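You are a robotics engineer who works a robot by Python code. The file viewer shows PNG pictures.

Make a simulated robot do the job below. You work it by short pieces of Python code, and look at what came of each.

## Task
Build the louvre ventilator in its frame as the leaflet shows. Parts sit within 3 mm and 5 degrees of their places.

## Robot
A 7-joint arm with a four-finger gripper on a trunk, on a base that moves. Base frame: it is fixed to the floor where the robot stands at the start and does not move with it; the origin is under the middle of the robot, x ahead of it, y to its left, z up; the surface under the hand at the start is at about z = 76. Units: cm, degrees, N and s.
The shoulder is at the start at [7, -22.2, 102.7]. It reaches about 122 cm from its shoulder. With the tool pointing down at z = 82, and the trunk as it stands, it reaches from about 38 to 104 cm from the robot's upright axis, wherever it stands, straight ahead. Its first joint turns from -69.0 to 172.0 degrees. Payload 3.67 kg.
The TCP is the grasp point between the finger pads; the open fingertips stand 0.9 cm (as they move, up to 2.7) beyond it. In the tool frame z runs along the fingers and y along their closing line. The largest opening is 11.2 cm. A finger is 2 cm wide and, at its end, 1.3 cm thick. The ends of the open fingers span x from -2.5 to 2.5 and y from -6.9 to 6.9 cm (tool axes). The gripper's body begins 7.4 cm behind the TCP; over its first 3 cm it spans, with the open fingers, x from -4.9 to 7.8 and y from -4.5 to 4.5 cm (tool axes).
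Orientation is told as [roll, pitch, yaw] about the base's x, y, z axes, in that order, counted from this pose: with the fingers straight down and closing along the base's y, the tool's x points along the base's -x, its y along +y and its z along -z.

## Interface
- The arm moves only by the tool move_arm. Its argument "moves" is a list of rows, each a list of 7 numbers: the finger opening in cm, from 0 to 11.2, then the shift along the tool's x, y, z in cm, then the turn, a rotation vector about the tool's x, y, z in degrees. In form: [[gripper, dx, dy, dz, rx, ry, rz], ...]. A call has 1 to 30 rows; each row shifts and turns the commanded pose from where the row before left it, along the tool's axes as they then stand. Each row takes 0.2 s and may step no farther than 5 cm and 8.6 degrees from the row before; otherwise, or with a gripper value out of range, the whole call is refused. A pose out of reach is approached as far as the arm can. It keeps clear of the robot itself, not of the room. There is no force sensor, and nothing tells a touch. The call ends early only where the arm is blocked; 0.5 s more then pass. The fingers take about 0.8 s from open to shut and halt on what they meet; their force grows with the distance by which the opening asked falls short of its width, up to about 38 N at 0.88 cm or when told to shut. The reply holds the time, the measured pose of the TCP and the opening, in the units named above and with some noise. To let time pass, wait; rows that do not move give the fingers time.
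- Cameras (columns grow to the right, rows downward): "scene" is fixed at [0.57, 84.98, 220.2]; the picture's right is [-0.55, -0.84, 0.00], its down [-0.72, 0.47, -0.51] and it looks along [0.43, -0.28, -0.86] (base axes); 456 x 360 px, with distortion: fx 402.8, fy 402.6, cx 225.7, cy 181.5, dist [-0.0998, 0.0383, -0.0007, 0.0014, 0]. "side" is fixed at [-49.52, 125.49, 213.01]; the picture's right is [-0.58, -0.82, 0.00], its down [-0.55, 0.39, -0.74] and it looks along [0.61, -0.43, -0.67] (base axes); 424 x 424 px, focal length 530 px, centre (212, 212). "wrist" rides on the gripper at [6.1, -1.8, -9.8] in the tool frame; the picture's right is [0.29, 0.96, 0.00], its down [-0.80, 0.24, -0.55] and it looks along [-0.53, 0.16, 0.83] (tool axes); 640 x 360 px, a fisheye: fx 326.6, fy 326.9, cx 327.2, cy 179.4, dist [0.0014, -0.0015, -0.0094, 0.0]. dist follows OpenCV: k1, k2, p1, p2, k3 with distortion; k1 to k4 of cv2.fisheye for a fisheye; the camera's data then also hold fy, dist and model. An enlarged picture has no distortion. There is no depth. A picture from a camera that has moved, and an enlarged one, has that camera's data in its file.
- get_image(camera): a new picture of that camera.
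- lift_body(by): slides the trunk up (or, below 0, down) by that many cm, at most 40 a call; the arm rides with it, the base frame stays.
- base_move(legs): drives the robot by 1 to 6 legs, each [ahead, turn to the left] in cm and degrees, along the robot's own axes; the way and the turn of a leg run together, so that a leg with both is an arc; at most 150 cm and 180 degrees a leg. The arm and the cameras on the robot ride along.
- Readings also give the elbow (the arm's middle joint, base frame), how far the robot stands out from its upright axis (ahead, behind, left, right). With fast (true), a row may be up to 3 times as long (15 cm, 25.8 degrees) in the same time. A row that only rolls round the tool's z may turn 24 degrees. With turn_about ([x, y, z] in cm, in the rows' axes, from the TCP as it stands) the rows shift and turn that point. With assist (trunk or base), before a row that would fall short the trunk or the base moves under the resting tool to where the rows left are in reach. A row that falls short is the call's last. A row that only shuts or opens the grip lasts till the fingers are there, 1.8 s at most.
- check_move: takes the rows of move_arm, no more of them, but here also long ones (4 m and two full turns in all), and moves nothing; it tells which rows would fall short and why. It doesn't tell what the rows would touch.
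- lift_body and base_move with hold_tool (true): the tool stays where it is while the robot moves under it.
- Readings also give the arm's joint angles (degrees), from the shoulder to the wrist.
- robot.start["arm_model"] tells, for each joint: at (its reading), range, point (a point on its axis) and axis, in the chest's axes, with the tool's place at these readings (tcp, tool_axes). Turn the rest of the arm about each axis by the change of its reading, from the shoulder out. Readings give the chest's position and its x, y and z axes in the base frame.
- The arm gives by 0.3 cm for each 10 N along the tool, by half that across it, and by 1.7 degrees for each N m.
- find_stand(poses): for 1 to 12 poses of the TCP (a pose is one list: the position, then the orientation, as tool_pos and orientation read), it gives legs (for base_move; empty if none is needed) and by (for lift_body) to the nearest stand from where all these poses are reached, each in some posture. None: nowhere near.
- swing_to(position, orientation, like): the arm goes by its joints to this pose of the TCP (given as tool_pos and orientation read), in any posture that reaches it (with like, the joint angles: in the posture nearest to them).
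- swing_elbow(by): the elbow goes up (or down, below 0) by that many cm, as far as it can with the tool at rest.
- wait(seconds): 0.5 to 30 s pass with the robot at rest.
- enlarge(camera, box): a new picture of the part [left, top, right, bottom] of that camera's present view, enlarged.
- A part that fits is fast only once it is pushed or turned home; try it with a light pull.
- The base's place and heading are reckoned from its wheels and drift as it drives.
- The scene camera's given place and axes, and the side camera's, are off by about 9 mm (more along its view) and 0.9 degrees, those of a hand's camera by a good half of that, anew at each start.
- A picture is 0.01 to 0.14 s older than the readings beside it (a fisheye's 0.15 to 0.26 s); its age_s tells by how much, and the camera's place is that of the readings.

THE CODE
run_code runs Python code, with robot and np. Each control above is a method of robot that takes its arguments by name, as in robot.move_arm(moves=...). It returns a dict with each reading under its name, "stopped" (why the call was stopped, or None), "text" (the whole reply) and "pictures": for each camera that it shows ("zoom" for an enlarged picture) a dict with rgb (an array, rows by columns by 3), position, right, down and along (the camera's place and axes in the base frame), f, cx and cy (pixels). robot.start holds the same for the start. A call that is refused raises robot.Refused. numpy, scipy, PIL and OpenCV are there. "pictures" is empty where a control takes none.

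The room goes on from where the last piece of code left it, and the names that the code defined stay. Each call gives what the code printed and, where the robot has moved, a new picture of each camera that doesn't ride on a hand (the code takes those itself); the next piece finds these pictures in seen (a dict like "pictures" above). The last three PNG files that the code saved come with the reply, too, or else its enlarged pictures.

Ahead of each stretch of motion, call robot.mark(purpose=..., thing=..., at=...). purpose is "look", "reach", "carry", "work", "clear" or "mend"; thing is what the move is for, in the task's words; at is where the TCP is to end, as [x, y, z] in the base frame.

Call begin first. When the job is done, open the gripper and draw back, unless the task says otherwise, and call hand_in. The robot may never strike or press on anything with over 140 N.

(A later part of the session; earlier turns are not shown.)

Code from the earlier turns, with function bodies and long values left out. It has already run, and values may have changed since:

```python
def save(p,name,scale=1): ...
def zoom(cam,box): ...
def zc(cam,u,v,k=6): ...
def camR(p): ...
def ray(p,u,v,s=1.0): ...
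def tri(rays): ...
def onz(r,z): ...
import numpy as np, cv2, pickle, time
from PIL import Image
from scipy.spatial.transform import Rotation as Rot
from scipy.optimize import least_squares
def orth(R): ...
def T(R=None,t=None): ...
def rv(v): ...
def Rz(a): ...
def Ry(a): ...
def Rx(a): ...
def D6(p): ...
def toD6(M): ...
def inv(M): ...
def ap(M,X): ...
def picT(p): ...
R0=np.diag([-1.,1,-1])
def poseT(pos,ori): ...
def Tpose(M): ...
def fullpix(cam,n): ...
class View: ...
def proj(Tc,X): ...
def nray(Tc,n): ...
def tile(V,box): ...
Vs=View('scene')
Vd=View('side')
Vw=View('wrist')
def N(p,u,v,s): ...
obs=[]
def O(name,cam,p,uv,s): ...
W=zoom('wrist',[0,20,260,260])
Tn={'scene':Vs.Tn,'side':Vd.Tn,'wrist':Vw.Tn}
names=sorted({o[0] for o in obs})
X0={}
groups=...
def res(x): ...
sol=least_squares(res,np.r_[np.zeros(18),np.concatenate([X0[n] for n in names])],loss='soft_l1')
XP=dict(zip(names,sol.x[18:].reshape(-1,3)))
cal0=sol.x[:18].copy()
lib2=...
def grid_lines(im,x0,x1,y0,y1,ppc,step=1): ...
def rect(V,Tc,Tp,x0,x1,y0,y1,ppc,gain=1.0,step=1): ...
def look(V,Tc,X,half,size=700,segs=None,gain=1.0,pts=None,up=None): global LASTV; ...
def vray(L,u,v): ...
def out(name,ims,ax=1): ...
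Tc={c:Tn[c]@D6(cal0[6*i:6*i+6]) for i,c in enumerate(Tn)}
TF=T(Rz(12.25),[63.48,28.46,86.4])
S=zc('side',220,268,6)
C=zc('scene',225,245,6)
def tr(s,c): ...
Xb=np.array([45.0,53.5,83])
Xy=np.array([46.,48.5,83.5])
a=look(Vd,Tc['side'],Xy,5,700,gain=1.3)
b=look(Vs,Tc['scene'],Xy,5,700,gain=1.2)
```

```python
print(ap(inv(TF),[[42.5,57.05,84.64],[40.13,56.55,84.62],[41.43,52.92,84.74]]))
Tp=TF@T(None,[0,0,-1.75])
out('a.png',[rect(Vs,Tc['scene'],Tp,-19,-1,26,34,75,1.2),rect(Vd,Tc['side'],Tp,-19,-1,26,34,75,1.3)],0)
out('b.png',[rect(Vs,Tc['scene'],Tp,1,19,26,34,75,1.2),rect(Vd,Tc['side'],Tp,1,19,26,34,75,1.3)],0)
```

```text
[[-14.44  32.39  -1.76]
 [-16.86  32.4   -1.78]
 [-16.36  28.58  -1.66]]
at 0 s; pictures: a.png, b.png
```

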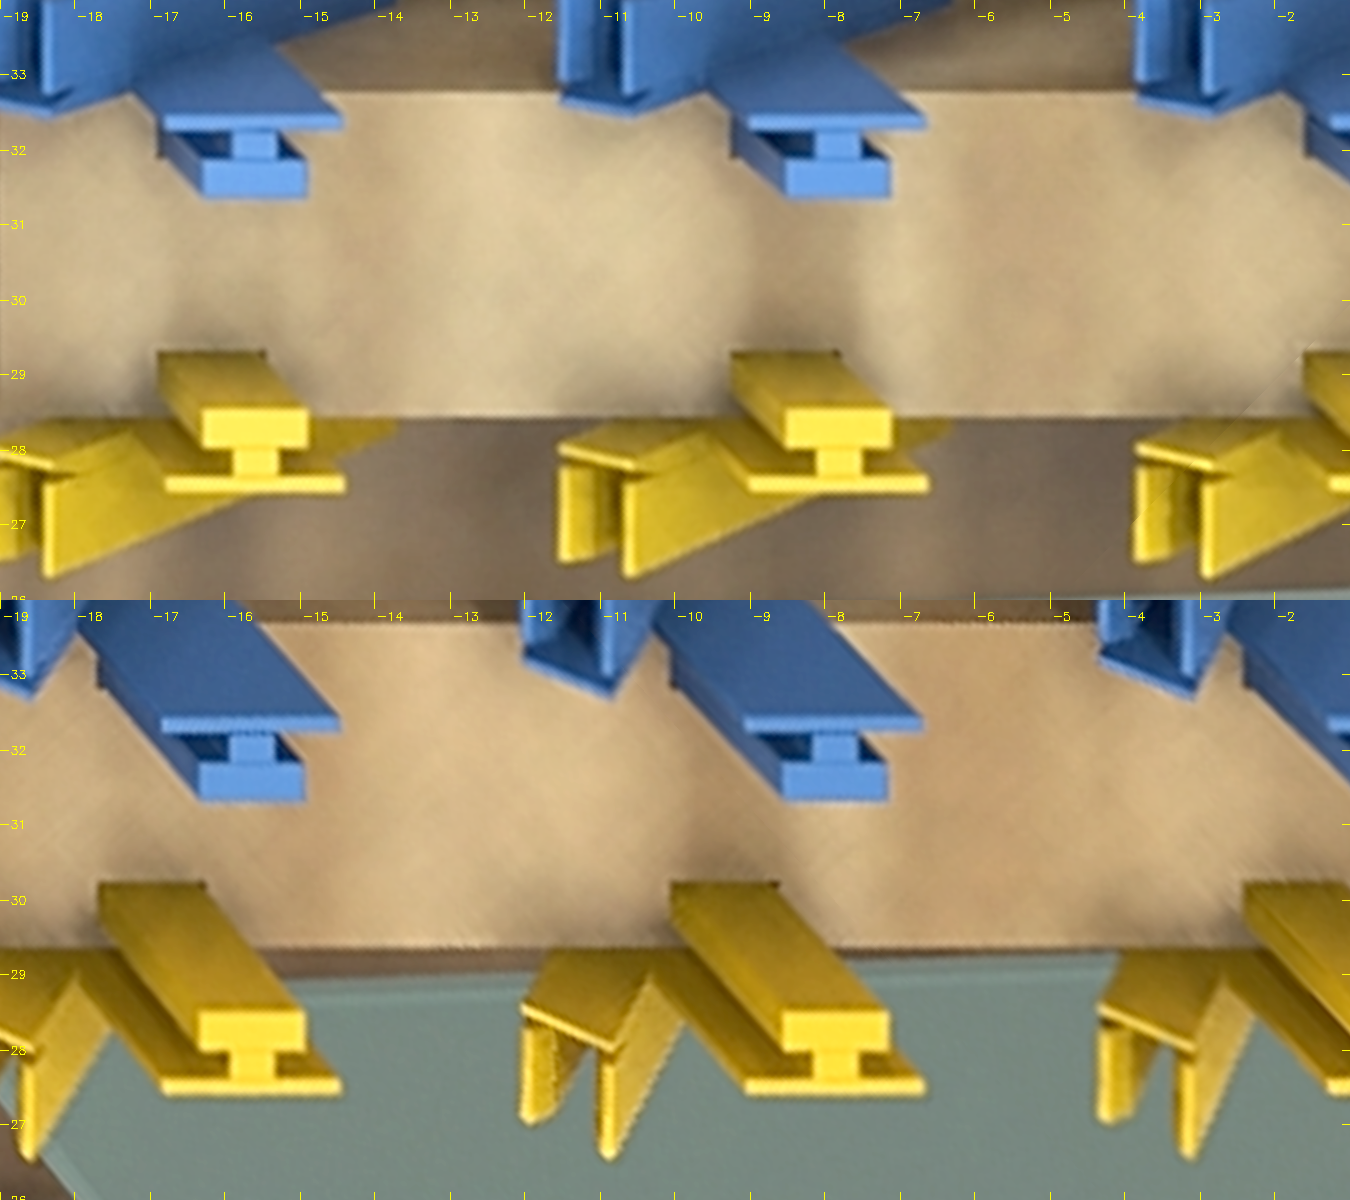

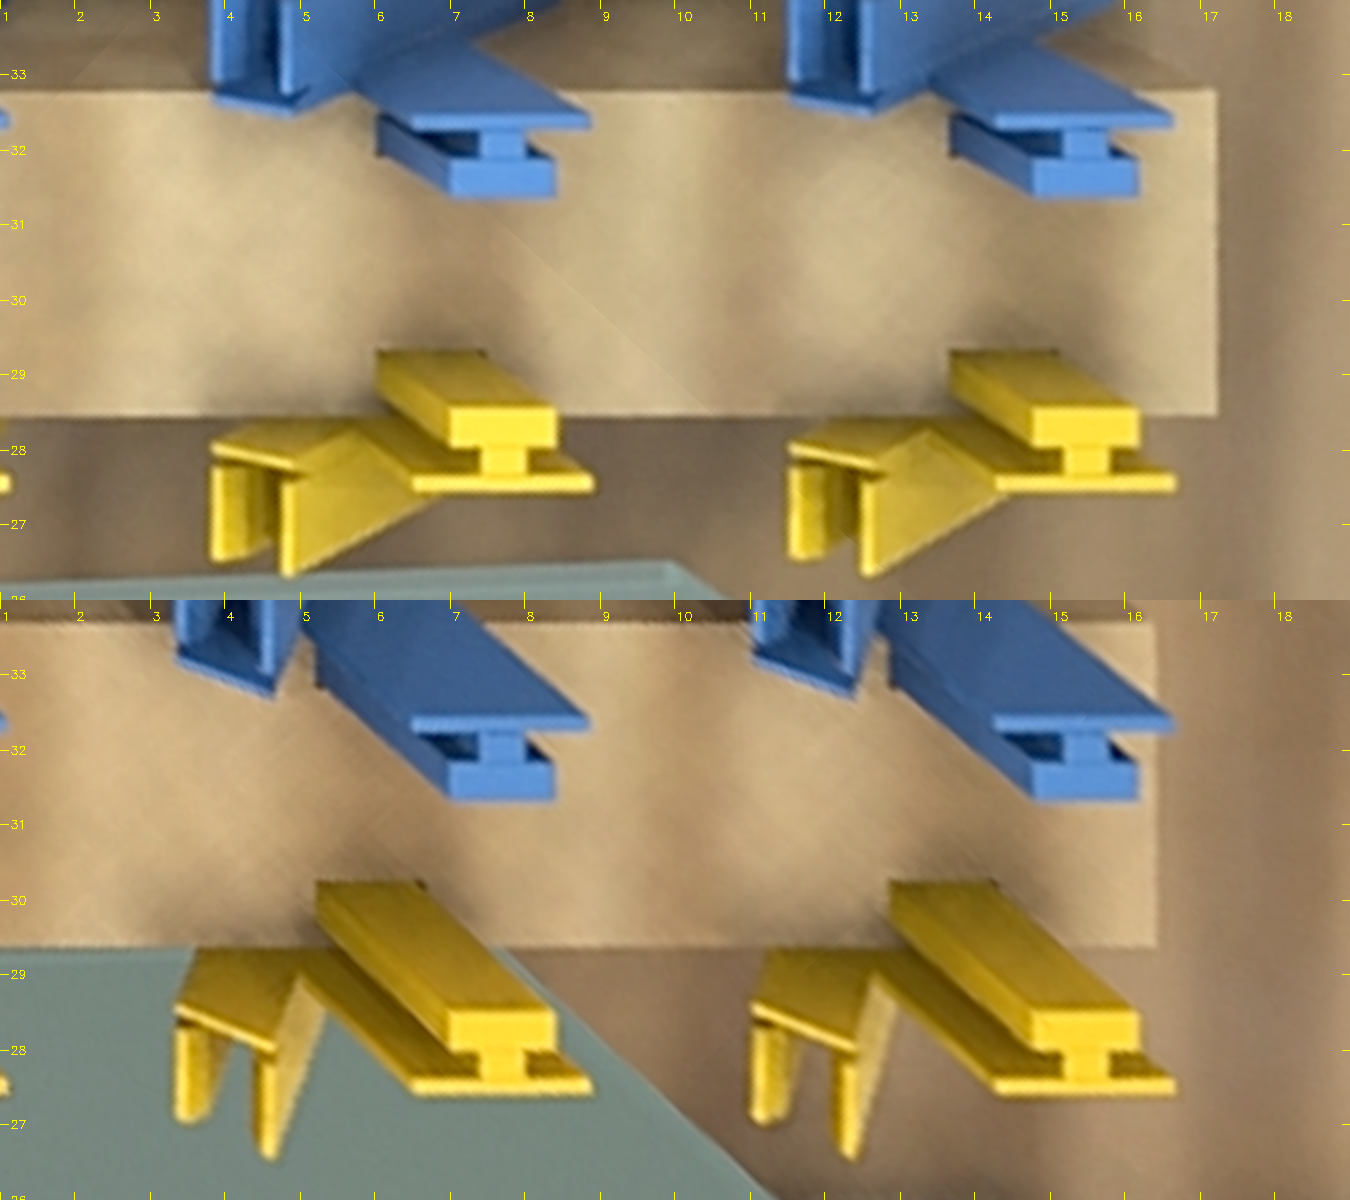

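```python
def yplane(y): return TF@T(np.array([[1,0,0],[0,0,-1],[0,1,0.]]),[0,y,0])
for nm,y in (('a.png',32.5),('b.png',34.2)):
    Tp=yplane(y)
    out(nm,[rect(Vs,Tc['scene'],Tp,-20,-3,-10,-1,78,2.2),rect(Vd,Tc['side'],Tp,-20,-3,-10,-1,78,2.8)],0)
Tp=yplane(-14.97)
out('c.png',[rect(Vs,Tc['scene'],Tp,-20,0,-10,1,60,2),rect(Vd,Tc['side'],Tp,-20,0,-10,1,60,2.4)],0)
```

```text
at 0 s; pictures: a.png, b.png, c.png
```

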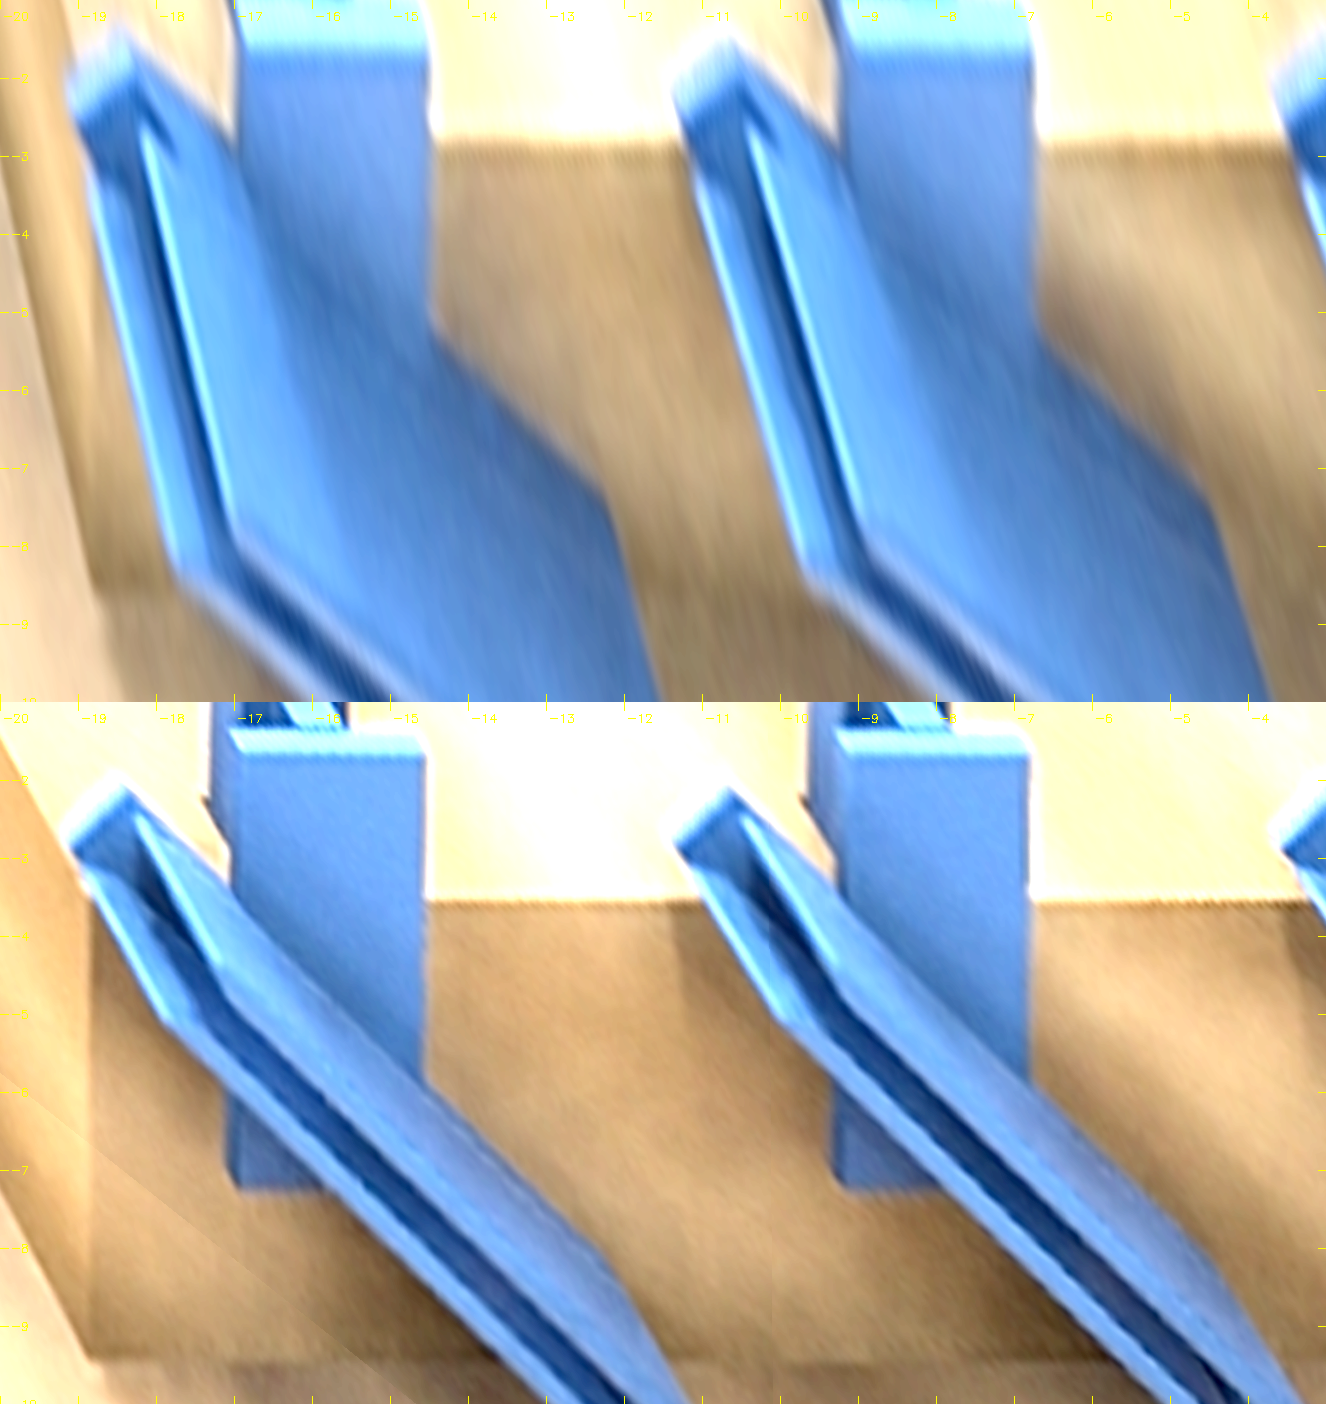

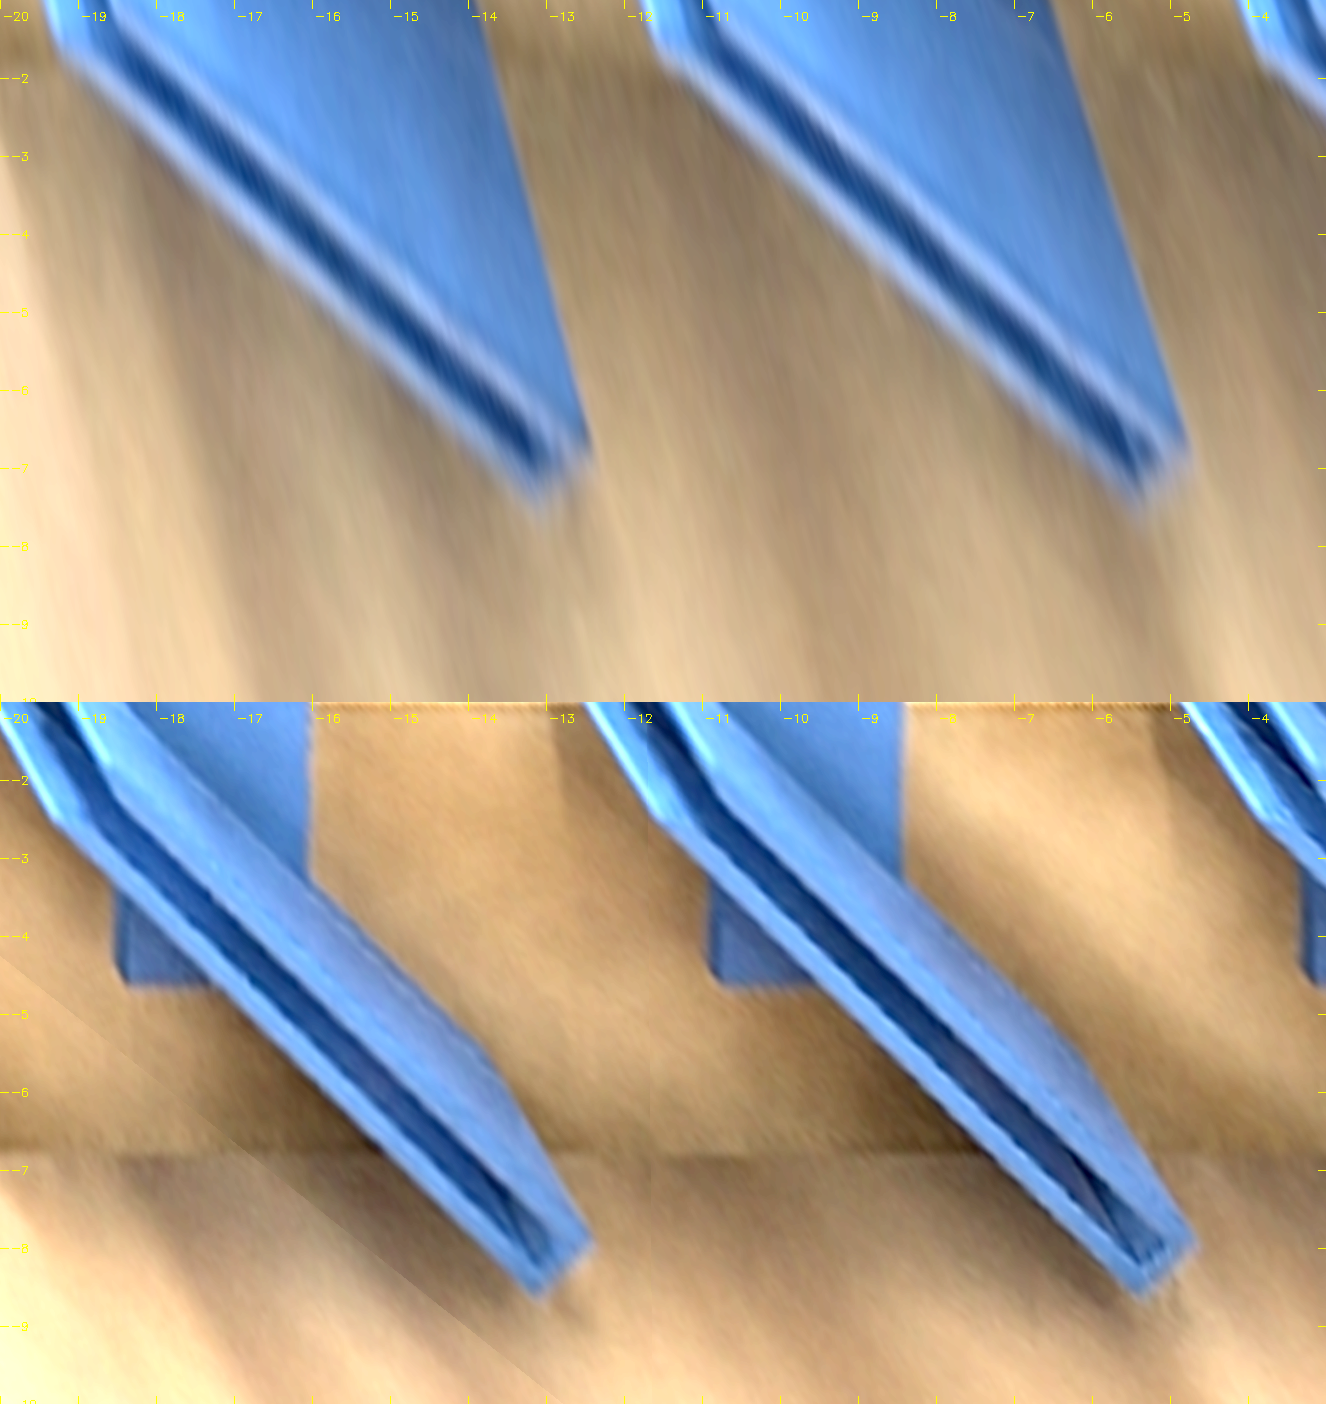

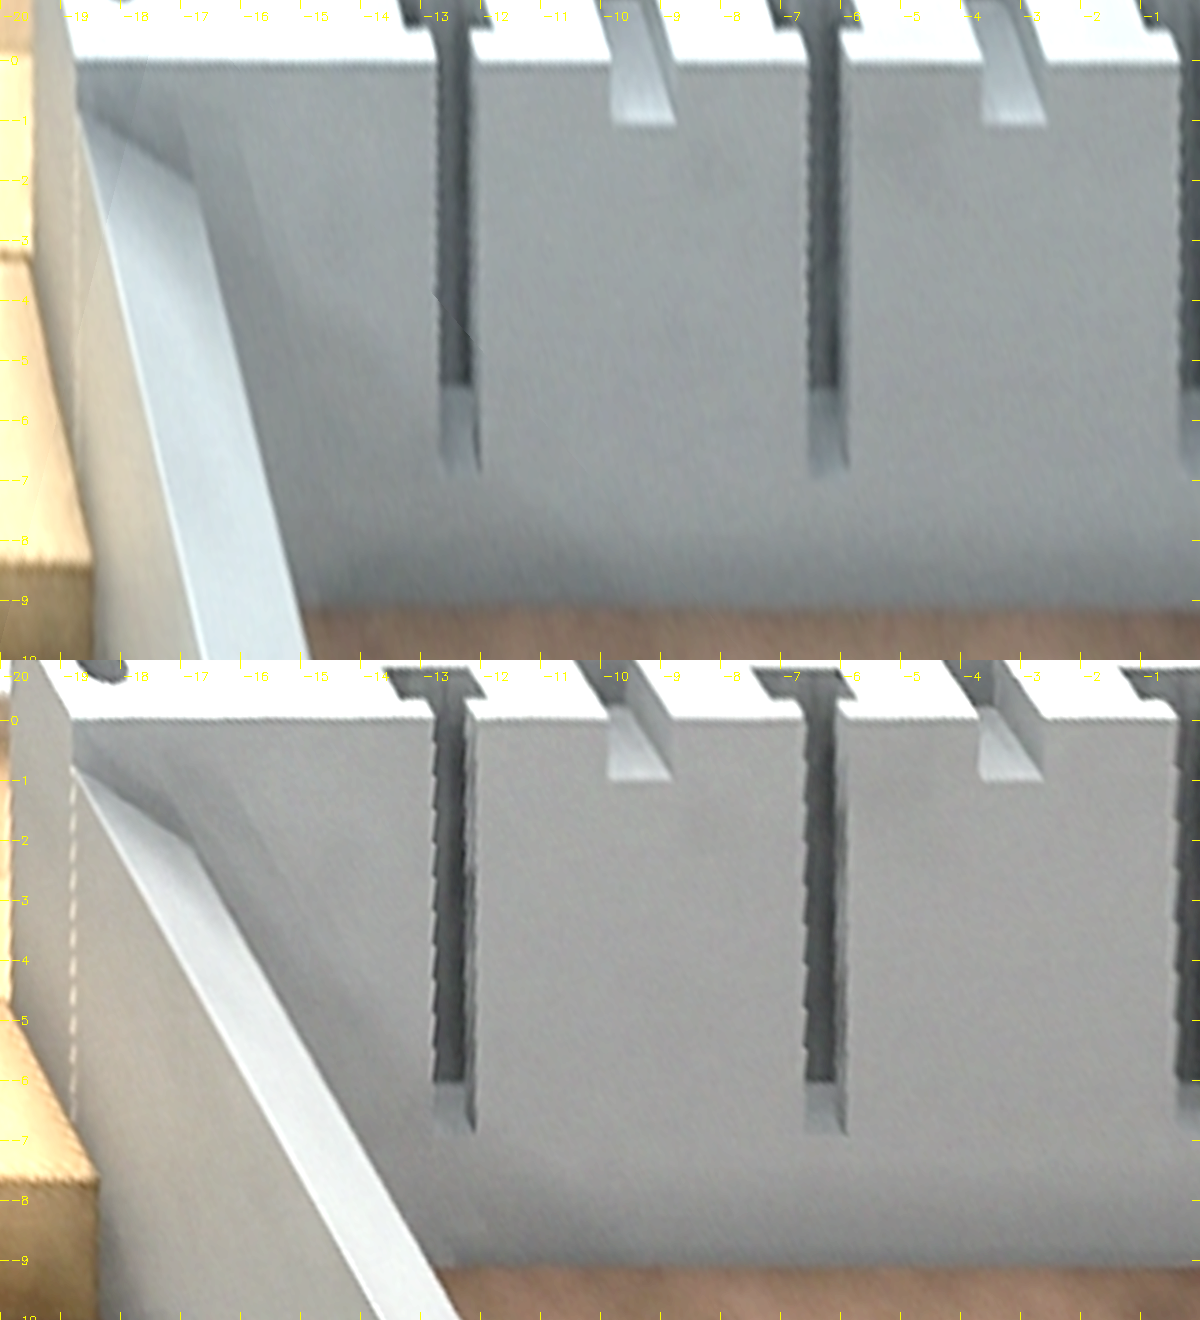

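```python
Tt=TF@T(None,[0,0,76.5-86.4])
im=rect(Vs,Tc['scene'],Tt@T(Rz(-90)),-70,72,-32,50,10,1.2,step=10)
out('a.png',im)
a=look(Vd,Tc['side'],[63,-15,77.5],4,700,gain=1.8);b=look(Vs,Tc['scene'],[63,-15,77.5],4,700,gain=1.5)
c=look(Vd,Tc['side'],[58.3,-29.6,77.5],4,700,gain=1.8);d=look(Vw,Tc['wrist'],[95,-22,77.5],4,700,gain=1.5)
out('b.png',[np.hstack([a,b]),np.hstack([c,d])],0)
```

```text
at 0 s; pictures: a.png, b.png
```

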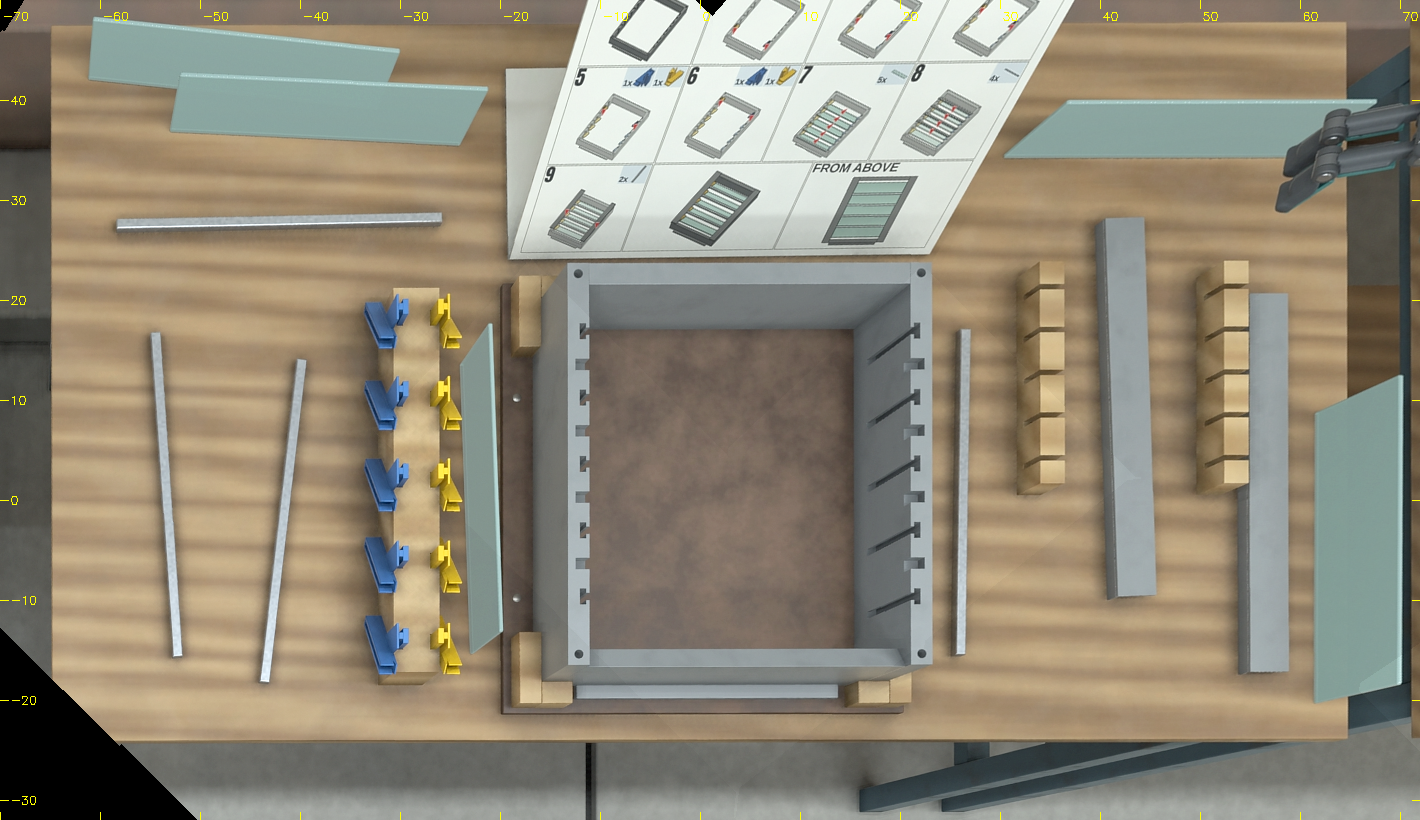

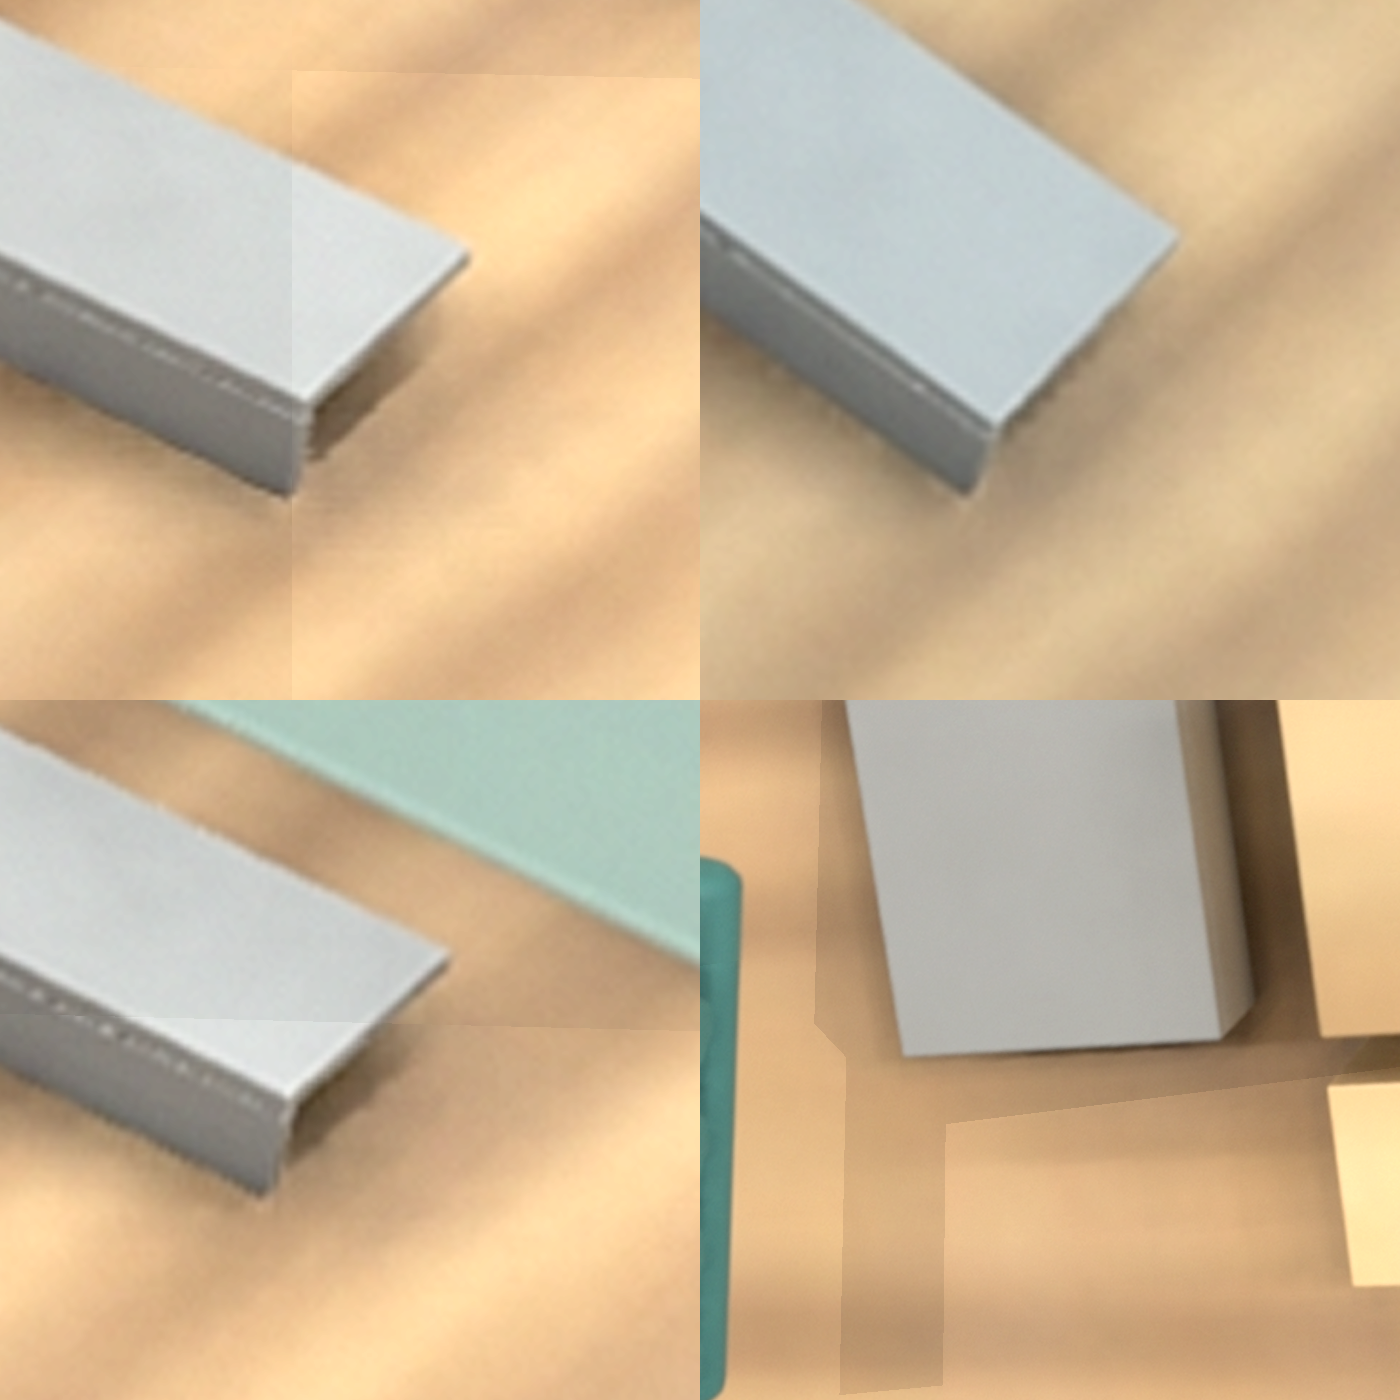

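```python
AM=robot.start['arm_model']
lib3=r'''
q0=np.array(AM['at']); PT=np.array(AM['point']); AX=np.array(AM['axis']); AX=AX/np.linalg.norm(AX,axis=1)[:,None]; RNG=np.array(AM['range'])
Ttool0=T(orth(np.array(AM['tool_axes']).T),AM['tcp'])
def rod(a,th):
    K=np.array([[0,-a[2],a[1]],[a[2],0,-a[0]],[-a[1],a[0],0]]); return np.eye(3)+np.sin(th)*K+(1-np.cos(th))*K@K
def fk(q,full=False):
    M=np.eye(4); P=[];A=[]
    for i in range(7):
        P.append(ap(M,PT[i]));A.append(M[:3,:3]@AX[i])
        R=rod(AX[i],np.radians(q[i]-q0[i])); M=M@T(R,PT[i]-R@PT[i])
    M=M@Ttool0
    return (M,np.array(P),np.array(A)) if full else M
def ik(Tg,q,it=60):
    q=np.array(q,float); mid=RNG.mean(1); hw=(RNG[:,1]-RNG[:,0])/2
    for k in range(it):
        M,P,A=fk(q,True)
        e=np.r_[Tg[:3,3]-M[:3,3],30*Rot.from_matrix(Tg[:3,:3]@M[:3,:3].T).as_rotvec()]
        J=np.r_[np.cross(A,M[:3,3]-P).T,30*A.T]
        Jp=J.T@np.linalg.inv(J@J.T+4*np.eye(6))
        g=-((q-mid)/hw)**5*0.15 if k<it-10 else np.zeros(7)
        dq=Jp@e+(np.eye(7)-np.linalg.pinv(J)@J)@g
        dq*=min(1,0.3/(np.abs(dq).max()+1e-9))
        q=np.clip(q+np.degrees(dq),RNG[:,0],RNG[:,1])
    return q,np.linalg.norm(e),np.minimum(q-RNG[:,0],RNG[:,1]-q).min()
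'''
open('lib3.py','w').write(lib3); exec(lib3)
def FP(x,y,z,yaw=0,tilt=0,roll=0): # pose in frame coordinates; z relative to frame top; tilt: fingers lean to +x
    return TF@T(Ry(-tilt)@Rx(roll)@Rz(yaw)@R0,[x,y,z])
poses={'clipBn':FP(-14,32,0),'clipBf':FP(17,32,0),'slotRn':FP(-11,-15.4,3),'slotRf':FP(14,-15.4,3),'slotLn':FP(-11,15.4,3),
 'A':FP(34.5,-45,1,-90),'C':FP(40.6,46.7,1,-90),'B':FP(-5.8,-61.7,1),'rod1':FP(27.5,42,-7,-90),'rod3':FP(0,53,-7),'cap2':FP(1,-56,-7),
 'ins1pre':FP(-23,0,5,-90,45),'ins1':FP(-16.5,0,-1.5,-90,45),'ins5':FP(8.3,0,-1.5,-90,45),'ins1pre+':FP(-23,0,5,90,45),'rodp':FP(-9.3,0,2,-90)}
for (bx,by,h) in [(-57,23,20),(-57,18,30),(-58,28,10),(-57,12,45),(-57,32,0)]:
    Tb=TF@T(Rz(h),[bx,by,-86.4]); print('stand',bx,by,h,Tb[:2,3])
    for zc_ in (103,120,135):
        Tch=Tb@T(None,[0,0,zc_]); s=''
        for n,P in poses.items():
            q,e,m=ik(inv(Tch)@P,q0); s+=' %s:%s'%(n,'%d'%m if e<0.3 else 'X%.0f'%e)
        print(zc_,s)
```

```text
stand -57 23 20 [ 2.9  38.84]
103  clipBn:2 clipBf:25 slotRn:0 slotRf:18 slotLn:X4 A:44 C:16 B:32 rod1:16 rod3:19 cap2:29 ins1pre:X44 ins1:X45 ins5:X3 ins1pre+:X43 rodp:X5
120  clipBn:4 clipBf:22 slotRn:0 slotRf:27 slotLn:X6 A:51 C:15 B:32 rod1:14 rod3:9 cap2:30 ins1pre:X43 ins1:X23 ins5:3 ins1pre+:X64 rodp:X5
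135  clipBn:12 clipBf:20 slotRn:7 slotRf:35 slotLn:3 A:42 C:13 B:33 rod1:12 rod3:2 cap2:38 ins1pre:X13 ins1:X2 ins5:14 ins1pre+:X11 rodp:4
stand -57 18 30 [ 3.96 33.96]
103  clipBn:2 clipBf:23 slotRn:X5 slotRf:19 slotLn:X7 A:39 C:19 B:33 rod1:17 rod3:20 cap2:32 ins1pre:X47 ins1:X49 ins5:X9 ins1pre+:X45 rodp:X10
120  clipBn:3 clipBf:25 slotRn:X5 slotRf:22 slotLn:X9 A:48 C:18 B:36 rod1:16 rod3:10 cap2:31 ins1pre:X66 ins1:X24 ins5:0 ins1pre+:X63 rodp:X10
135  clipBn:11 clipBf:24 slotRn:3 slotRf:31 slotLn:1 A:53 C:18 B:37 rod1:16 rod3:4 cap2:34 ins1pre:X12 ins1:X3 ins5:11 ins1pre+:X12 rodp:1
stand -58 28 10 [ 0.86 43.52]
103  clipBn:4 clipBf:27 slotRn:7 slotRf:19 slotLn:0 A:34 C:11 B:30 rod1:15 rod3:18 cap2:29 ins1pre:X36 ins1:X38 ins5:3 ins1pre+:X35 rodp:1
120  clipBn:5 clipBf:21 slotRn:7 slotRf:32 slotLn:0 A:32 C:10 B:31 rod1:12 rod3:10 cap2:34 ins1pre:X36 ins1:X19 ins5:8 ins1pre+:X33 rodp:2
135  clipBn:12 clipBf:17 slotRn:13 slotRf:43 slotLn:7 A:6 C:8 B:37 rod1:10 rod3:3 cap2:54 ins1pre:X11 ins1:0 ins5:19 ins1pre+:X10 rodp:9
stand -57 12 45 [ 5.23 28.09]
103  clipBn:0 clipBf:21 slotRn:X10 slotRf:20 slotLn:X11 A:38 C:24 B:33 rod1:21 rod3:21 cap2:37 ins1pre:X49 ins1:X52 ins5:X15 ins1pre+:X54 rodp:X16
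120  clipBn:2 clipBf:32 slotRn:X11 slotRf:15 slotLn:X13 A:43 C:25 B:43 rod1:22 rod3:15 cap2:41 ins1pre:X64 ins1:X22 ins5:X5 ins1pre+:X43 rodp:X16
135  clipBn:10 clipBf:34 slotRn:0 slotRf:25 slotLn:X1 A:51 C:26 B:43 rod1:24 rod3:13 cap2:41 ins1pre:X12 ins1:X4 ins5:8 ins1pre+:X12 rodp:X2
stand -57 32 0 [ 0.99 47.64]
103  clipBn:5 clipBf:26 slotRn:8 slotRf:22 slotLn:2 A:X1 C:6 B:28 rod1:13 rod3:17 cap2:30 ins1pre:X32 ins1:X32 ins5:7 ins1pre+:X32 rodp:5
120  clipBn:2 clipBf:19 slotRn:11 slotRf:36 slotLn:2 A:X1 C:5 B:33 rod1:10 rod3:11 cap2:43 ins1pre:X31 ins1:X16 ins5:12 ins1pre+:X29 rodp:6
135  clipBn:9 clipBf:14 slotRn:18 slotRf:44 slotLn:9 A:X4 C:X1 B:49 rod1:7 rod3:8 cap2:59 ins1pre:X9 ins1:2 ins5:22 ins1pre+:X8 rodp:13
at 0 s; pictures: none, as the robot has not moved
```

```python
t=time.time()
poses={'clipBn':FP(-14,32,0),'slotLn':FP(-11,15.4,3),'slotRn':FP(-11,-15.4,3),
 'A':FP(34.5,-45,1,-90),'C':FP(40.6,46.7,1,-90),'rod1':FP(27.5,42,-7,-90),'rod3':FP(0,53,-7),
 'ins1pre':FP(-23,0,5,-90,45),'ins1':FP(-16.5,0,-1.5,-90,45),'ins1pre+':FP(-23,0,5,90,45),'ins1+':FP(-16.5,0,-1.5,90,45)}
for (bx,by,h) in [(-62,36,0),(-62,30,10),(-66,30,15),(-60,42,-10),(-66,40,0),(-70,20,0),(-76,20,0),(-68,-14.3,-12.25)]:
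    Tb=TF@T(Rz(h),[bx,by,-86.4]); print('stand',bx,by,h,Tb[:2,3])
    for zc_ in (112,126,138):
        Tch=Tb@T(None,[0,0,zc_]); s=''
        for n,P in poses.items():
            q,e,m=ik(inv(Tch)@P,q0,50); s+=' %s:%s'%(n,'%d'%m if e<0.3 else 'X%.0f'%e)
        print(zc_,s)
print(time.time()-t)
r=robot.find_stand(poses=[Tpose(p).tolist() for p in poses.values()]);print(r)
```

```text
stand -62 36 0 [-4.75 50.49]
112  clipBn:8 slotLn:7 slotRn:16 A:X6 C:X1 rod1:11 rod3:11 ins1pre:X27 ins1:X15 ins1pre+:X26 ins1+:X14
126  clipBn:5 slotLn:10 slotRn:21 A:X8 C:X2 rod1:9 rod3:5 ins1pre:X15 ins1:X2 ins1pre+:X14 ins1+:X2
138  clipBn:6 slotLn:17 slotRn:27 A:X10 C:X4 rod1:7 rod3:2 ins1pre:X1 ins1:10 ins1pre+:X1 ins1+:10
stand -62 30 10 [-3.47 44.62]
112  clipBn:7 slotLn:3 slotRn:11 A:X1 C:9 rod1:12 rod3:12 ins1pre:X42 ins1:X23 ins1pre+:X40 ins1+:X22
126  clipBn:7 slotLn:6 slotRn:14 A:X3 C:6 rod1:11 rod3:5 ins1pre:X21 ins1:X7 ins1pre+:X19 ins1+:X7
138  clipBn:10 slotLn:13 slotRn:20 A:X5 C:X3 rod1:9 rod3:1 ins1pre:X5 ins1:6 ins1pre+:X4 ins1+:6
stand -66 30 15 [-7.38 43.77]
112  clipBn:8 slotLn:5 slotRn:12 A:X4 C:X1 rod1:15 rod3:14 ins1pre:X34 ins1:X19 ins1pre+:X33 ins1+:X18
126  clipBn:12 slotLn:9 slotRn:17 A:X5 C:X2 rod1:14 rod3:8 ins1pre:X18 ins1:X5 ins1pre+:X17 ins1+:X4
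138  clipBn:14 slotLn:15 slotRn:23 A:X7 C:X4 rod1:13 rod3:5 ins1pre:X3 ins1:7 ins1pre+:X3 ins1+:7
stand -60 42 -10 [-4.07 56.77]
112  clipBn:8 slotLn:10 slotRn:20 A:X10 C:X5 rod1:9 rod3:10 ins1pre:X19 ins1:X8 ins1pre+:X17 ins1+:X7
126  clipBn:2 slotLn:13 slotRn:27 A:X11 C:X5 rod1:7 rod3:5 ins1pre:X9 ins1:2 ins1pre+:X8 ins1+:2
138  clipBn:3 slotLn:18 slotRn:33 A:X13 C:X7 rod1:4 rod3:1 ins1pre:3 ins1:13 ins1pre+:3 ins1+:13
stand -66 40 0 [-9.5  53.55]
112  clipBn:11 slotLn:12 slotRn:19 A:X10 C:X4 rod1:12 rod3:13 ins1pre:X17 ins1:X6 ins1pre+:X16 ins1+:X6
126  clipBn:9 slotLn:15 slotRn:29 A:X13 C:X5 rod1:10 rod3:7 ins1pre:X8 ins1:3 ins1pre+:X7 ins1+:3
138  clipBn:9 slotLn:21 slotRn:35 A:X15 C:X7 rod1:8 rod3:3 ins1pre:3 ins1:14 ins1pre+:3 ins1+:14
stand -70 20 0 [-9.17 33.15]
112  clipBn:12 slotLn:19 slotRn:20 A:X6 C:X15 rod1:X6 rod3:9 ins1pre:X21 ins1:X8 ins1pre+:X23 ins1+:X8
126  clipBn:2 slotLn:10 slotRn:22 A:X7 C:X16 rod1:X6 rod3:7 ins1pre:X11 ins1:2 ins1pre+:X11 ins1+:2
138  clipBn:X4 slotLn:6 slotRn:28 A:X9 C:X19 rod1:X9 rod3:5 ins1pre:1 ins1:13 ins1pre+:1 ins1+:13
stand -76 20 0 [-15.03  31.88]
112  clipBn:15 slotLn:21 slotRn:24 A:X11 C:X19 rod1:X9 rod3:7 ins1pre:X11 ins1:0 ins1pre+:X12 ins1+:0
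126  clipBn:7 slotLn:13 slotRn:30 A:X12 C:X20 rod1:X12 rod3:5 ins1pre:X3 ins1:8 ins1pre+:X3 ins1+:8
138  clipBn:1 slotLn:9 slotRn:35 A:X14 C:X23 rod1:X14 rod3:2 ins1pre:6 ins1:18 ins1pre+:6 ins1+:18
stand -68 -14.3 -12.25 [0.06 0.06]
112  clipBn:X15 slotLn:4 slotRn:16 A:X0 C:X70 rod1:X62 rod3:X57 ins1pre:10 ins1:13 ins1pre+:4 ins1+:7
126  clipBn:X15 slotLn:3 slotRn:5 A:X2 C:X73 rod1:X65 rod3:X61 ins1pre:9 ins1:13 ins1pre+:5 ins1+:7
138  clipBn:X17 slotLn:2 slotRn:X2 A:X4 C:X75 rod1:X65 rod3:X67 ins1pre:12 ins1:16 ins1pre+:6 ins1+:9
8.658790826797485
{'stopped': None, 'text': 'legs: None\nby: None', 'legs': None, 'by': None, 'pictures': {}}
at 0 s; pictures: scene, side
```

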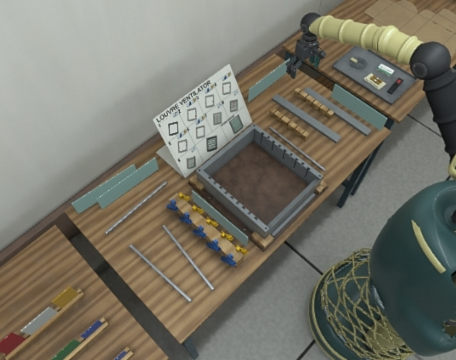

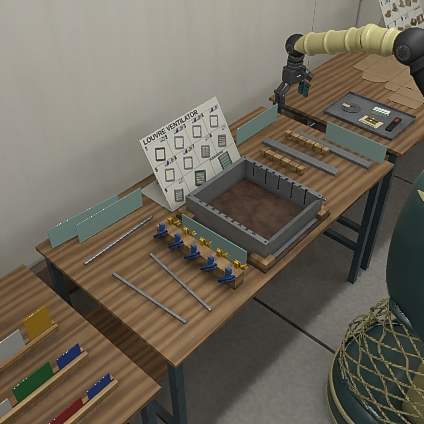

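```python
p2={'clipBn':FP(-14,32,0),'clipBnU':FP(-14,32,9),'clipBf':FP(17,32,0),'slotLn':FP(-11,15.4,3),'slotRn':FP(-11,-15.4,3),'slotRf':FP(14,-15.4,3),'B':FP(-5.8,-61.7,1),
 'i1p':FP(-23,0,5,-90,45),'i1':FP(-19,0,1,-90,45),'i2p':FP(-17,0,5,-90,45),'i2':FP(-10,0,-1.5,-90,45),'i1p+':FP(-23,0,5,90,45)}
p1={'A':FP(34.5,-45,1,-90),'C':FP(40.6,46.7,1,-90),'rod1':FP(27.5,42,-7,-90),'rod3':FP(0,53,-7),'i3p':FP(-10.6,0,5,-90,45),'i3':FP(-4,0,-1.5,-90,45),'i3p+':FP(-10.6,0,5,90,45),'i4p':FP(-4.4,0,5,-90,45),'rodp':FP(-9.3,0,2,-90),'capL':FP(0,15,3)}
def scan(ps,stands,zs):
  for (bx,by,h) in stands:
    Tb=TF@T(Rz(h),[bx,by,-86.4]); print('stand',bx,by,h,Tb[:2,3])
    for zc_ in zs:
        Tch=Tb@T(None,[0,0,zc_]); s=''
        for n,P in ps.items():
            q,e,m=ik(inv(Tch)@P,q0,50); s+=' %s:%s'%(n,'%d'%m if e<0.3 else 'X%.0f'%e)
        print(zc_,s)
scan(p2,[(-84,26,5),(-84,20,10),(-80,14,15),(-88,24,5)],(115,125,134))
scan(p1,[(-58,28,5),(-58,25,10),(-58,20,15)],(115,125,134))
out('a.png',[rect(Vs,Tc['scene'],T(Rz(-90)),-120,60,-70,90,4,1.2,step=20),rect(Vd,Tc['side'],T(Rz(-90)),-120,60,-70,90,4,1.5,step=20)])
F=robot.get_image(camera='side')['pictures']['side']; save(F,'b.png',2)
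F=robot.get_image(camera='scene')['pictures']['scene']; save(F,'c.png',2)
```

```text
stand -84 26 5 [-24.12  36.05]
115  clipBn:18 clipBnU:22 clipBf:17 slotLn:24 slotRn:30 slotRf:41 B:39 i1p:X1 i1:5 i2p:6 i2:17 i1p+:X1
125  clipBn:13 clipBnU:17 clipBf:15 slotLn:22 slotRn:40 slotRf:41 B:35 i1p:3 i1:10 i2p:10 i2:22 i1p+:3
134  clipBn:10 clipBnU:13 clipBf:13 slotLn:20 slotRn:44 slotRf:41 B:24 i1p:9 i1:16 i2p:15 i2:28 i1p+:9
stand -84 20 10 [-22.85  30.18]
115  clipBn:17 clipBnU:21 clipBf:18 slotLn:24 slotRn:28 slotRf:42 B:41 i1p:X4 i1:2 i2p:4 i2:14 i1p+:X4
125  clipBn:13 clipBnU:17 clipBf:16 slotLn:22 slotRn:36 slotRf:42 B:52 i1p:1 i1:8 i2p:8 i2:20 i1p+:1
134  clipBn:10 clipBnU:13 clipBf:15 slotLn:20 slotRn:40 slotRf:43 B:46 i1p:7 i1:14 i2p:13 i2:26 i1p+:7
stand -80 14 15 [-17.67  25.17]
115  clipBn:16 clipBnU:21 clipBf:20 slotLn:22 slotRn:24 slotRf:42 B:31 i1p:X12 i1:X4 i2p:X3 i2:8 i1p+:X12
125  clipBn:12 clipBnU:16 clipBf:19 slotLn:20 slotRn:27 slotRf:43 B:37 i1p:X5 i1:2 i2p:1 i2:13 i1p+:X5
134  clipBn:8 clipBnU:12 clipBf:17 slotLn:18 slotRn:31 slotRf:44 B:48 i1p:2 i1:9 i2p:8 i2:20 i1p+:2
stand -88 24 5 [-27.61  33.24]
115  clipBn:18 clipBnU:22 clipBf:X0 slotLn:24 slotRn:33 slotRf:39 B:32 i1p:4 i1:10 i2p:11 i2:22 i1p+:4
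125  clipBn:15 clipBnU:18 clipBf:X2 slotLn:22 slotRn:41 slotRf:39 B:26 i1p:7 i1:14 i2p:15 i2:27 i1p+:7
134  clipBn:12 clipBnU:15 clipBf:X3 slotLn:21 slotRn:42 slotRf:33 B:6 i1p:13 i1:20 i2p:20 i2:33 i1p+:13
stand -58 28 5 [ 0.86 43.52]
115  A:28 C:5 rod1:9 rod3:9 i3p:X22 i3:X7 i3p+:X22 i4p:X12 rodp:3 capL:15
125  A:21 C:3 rod1:8 rod3:5 i3p:X13 i3:0 i3p+:X12 i4p:X5 rodp:6 capL:17
134  A:X1 C:X1 rod1:6 rod3:3 i3p:X3 i3:8 i3p+:X3 i4p:2 rodp:10 capL:18
stand -58 25 10 [ 1.5  40.58]
115  A:41 C:8 rod1:10 rod3:9 i3p:X26 i3:X10 i3p+:X26 i4p:X15 rodp:0 capL:13
125  A:36 C:6 rod1:9 rod3:5 i3p:X16 i3:X1 i3p+:X15 i4p:X8 rodp:3 capL:15
134  A:27 C:6 rod1:7 rod3:2 i3p:X5 i3:6 i3p+:X5 i4p:0 rodp:8 capL:19
stand -58 20 15 [ 2.56 35.7 ]
115  A:52 C:9 rod1:10 rod3:10 i3p:X31 i3:X13 i3p+:X31 i4p:X19 rodp:X3 capL:12
125  A:49 C:8 rod1:9 rod3:6 i3p:X18 i3:X4 i3p+:X18 i4p:X10 rodp:1 capL:14
134  A:42 C:X0 rod1:8 rod3:4 i3p:X7 i3:5 i3p+:X7 i4p:X1 rodp:6 capL:19
at 0 s; pictures: a.png, b.png, c.png
```

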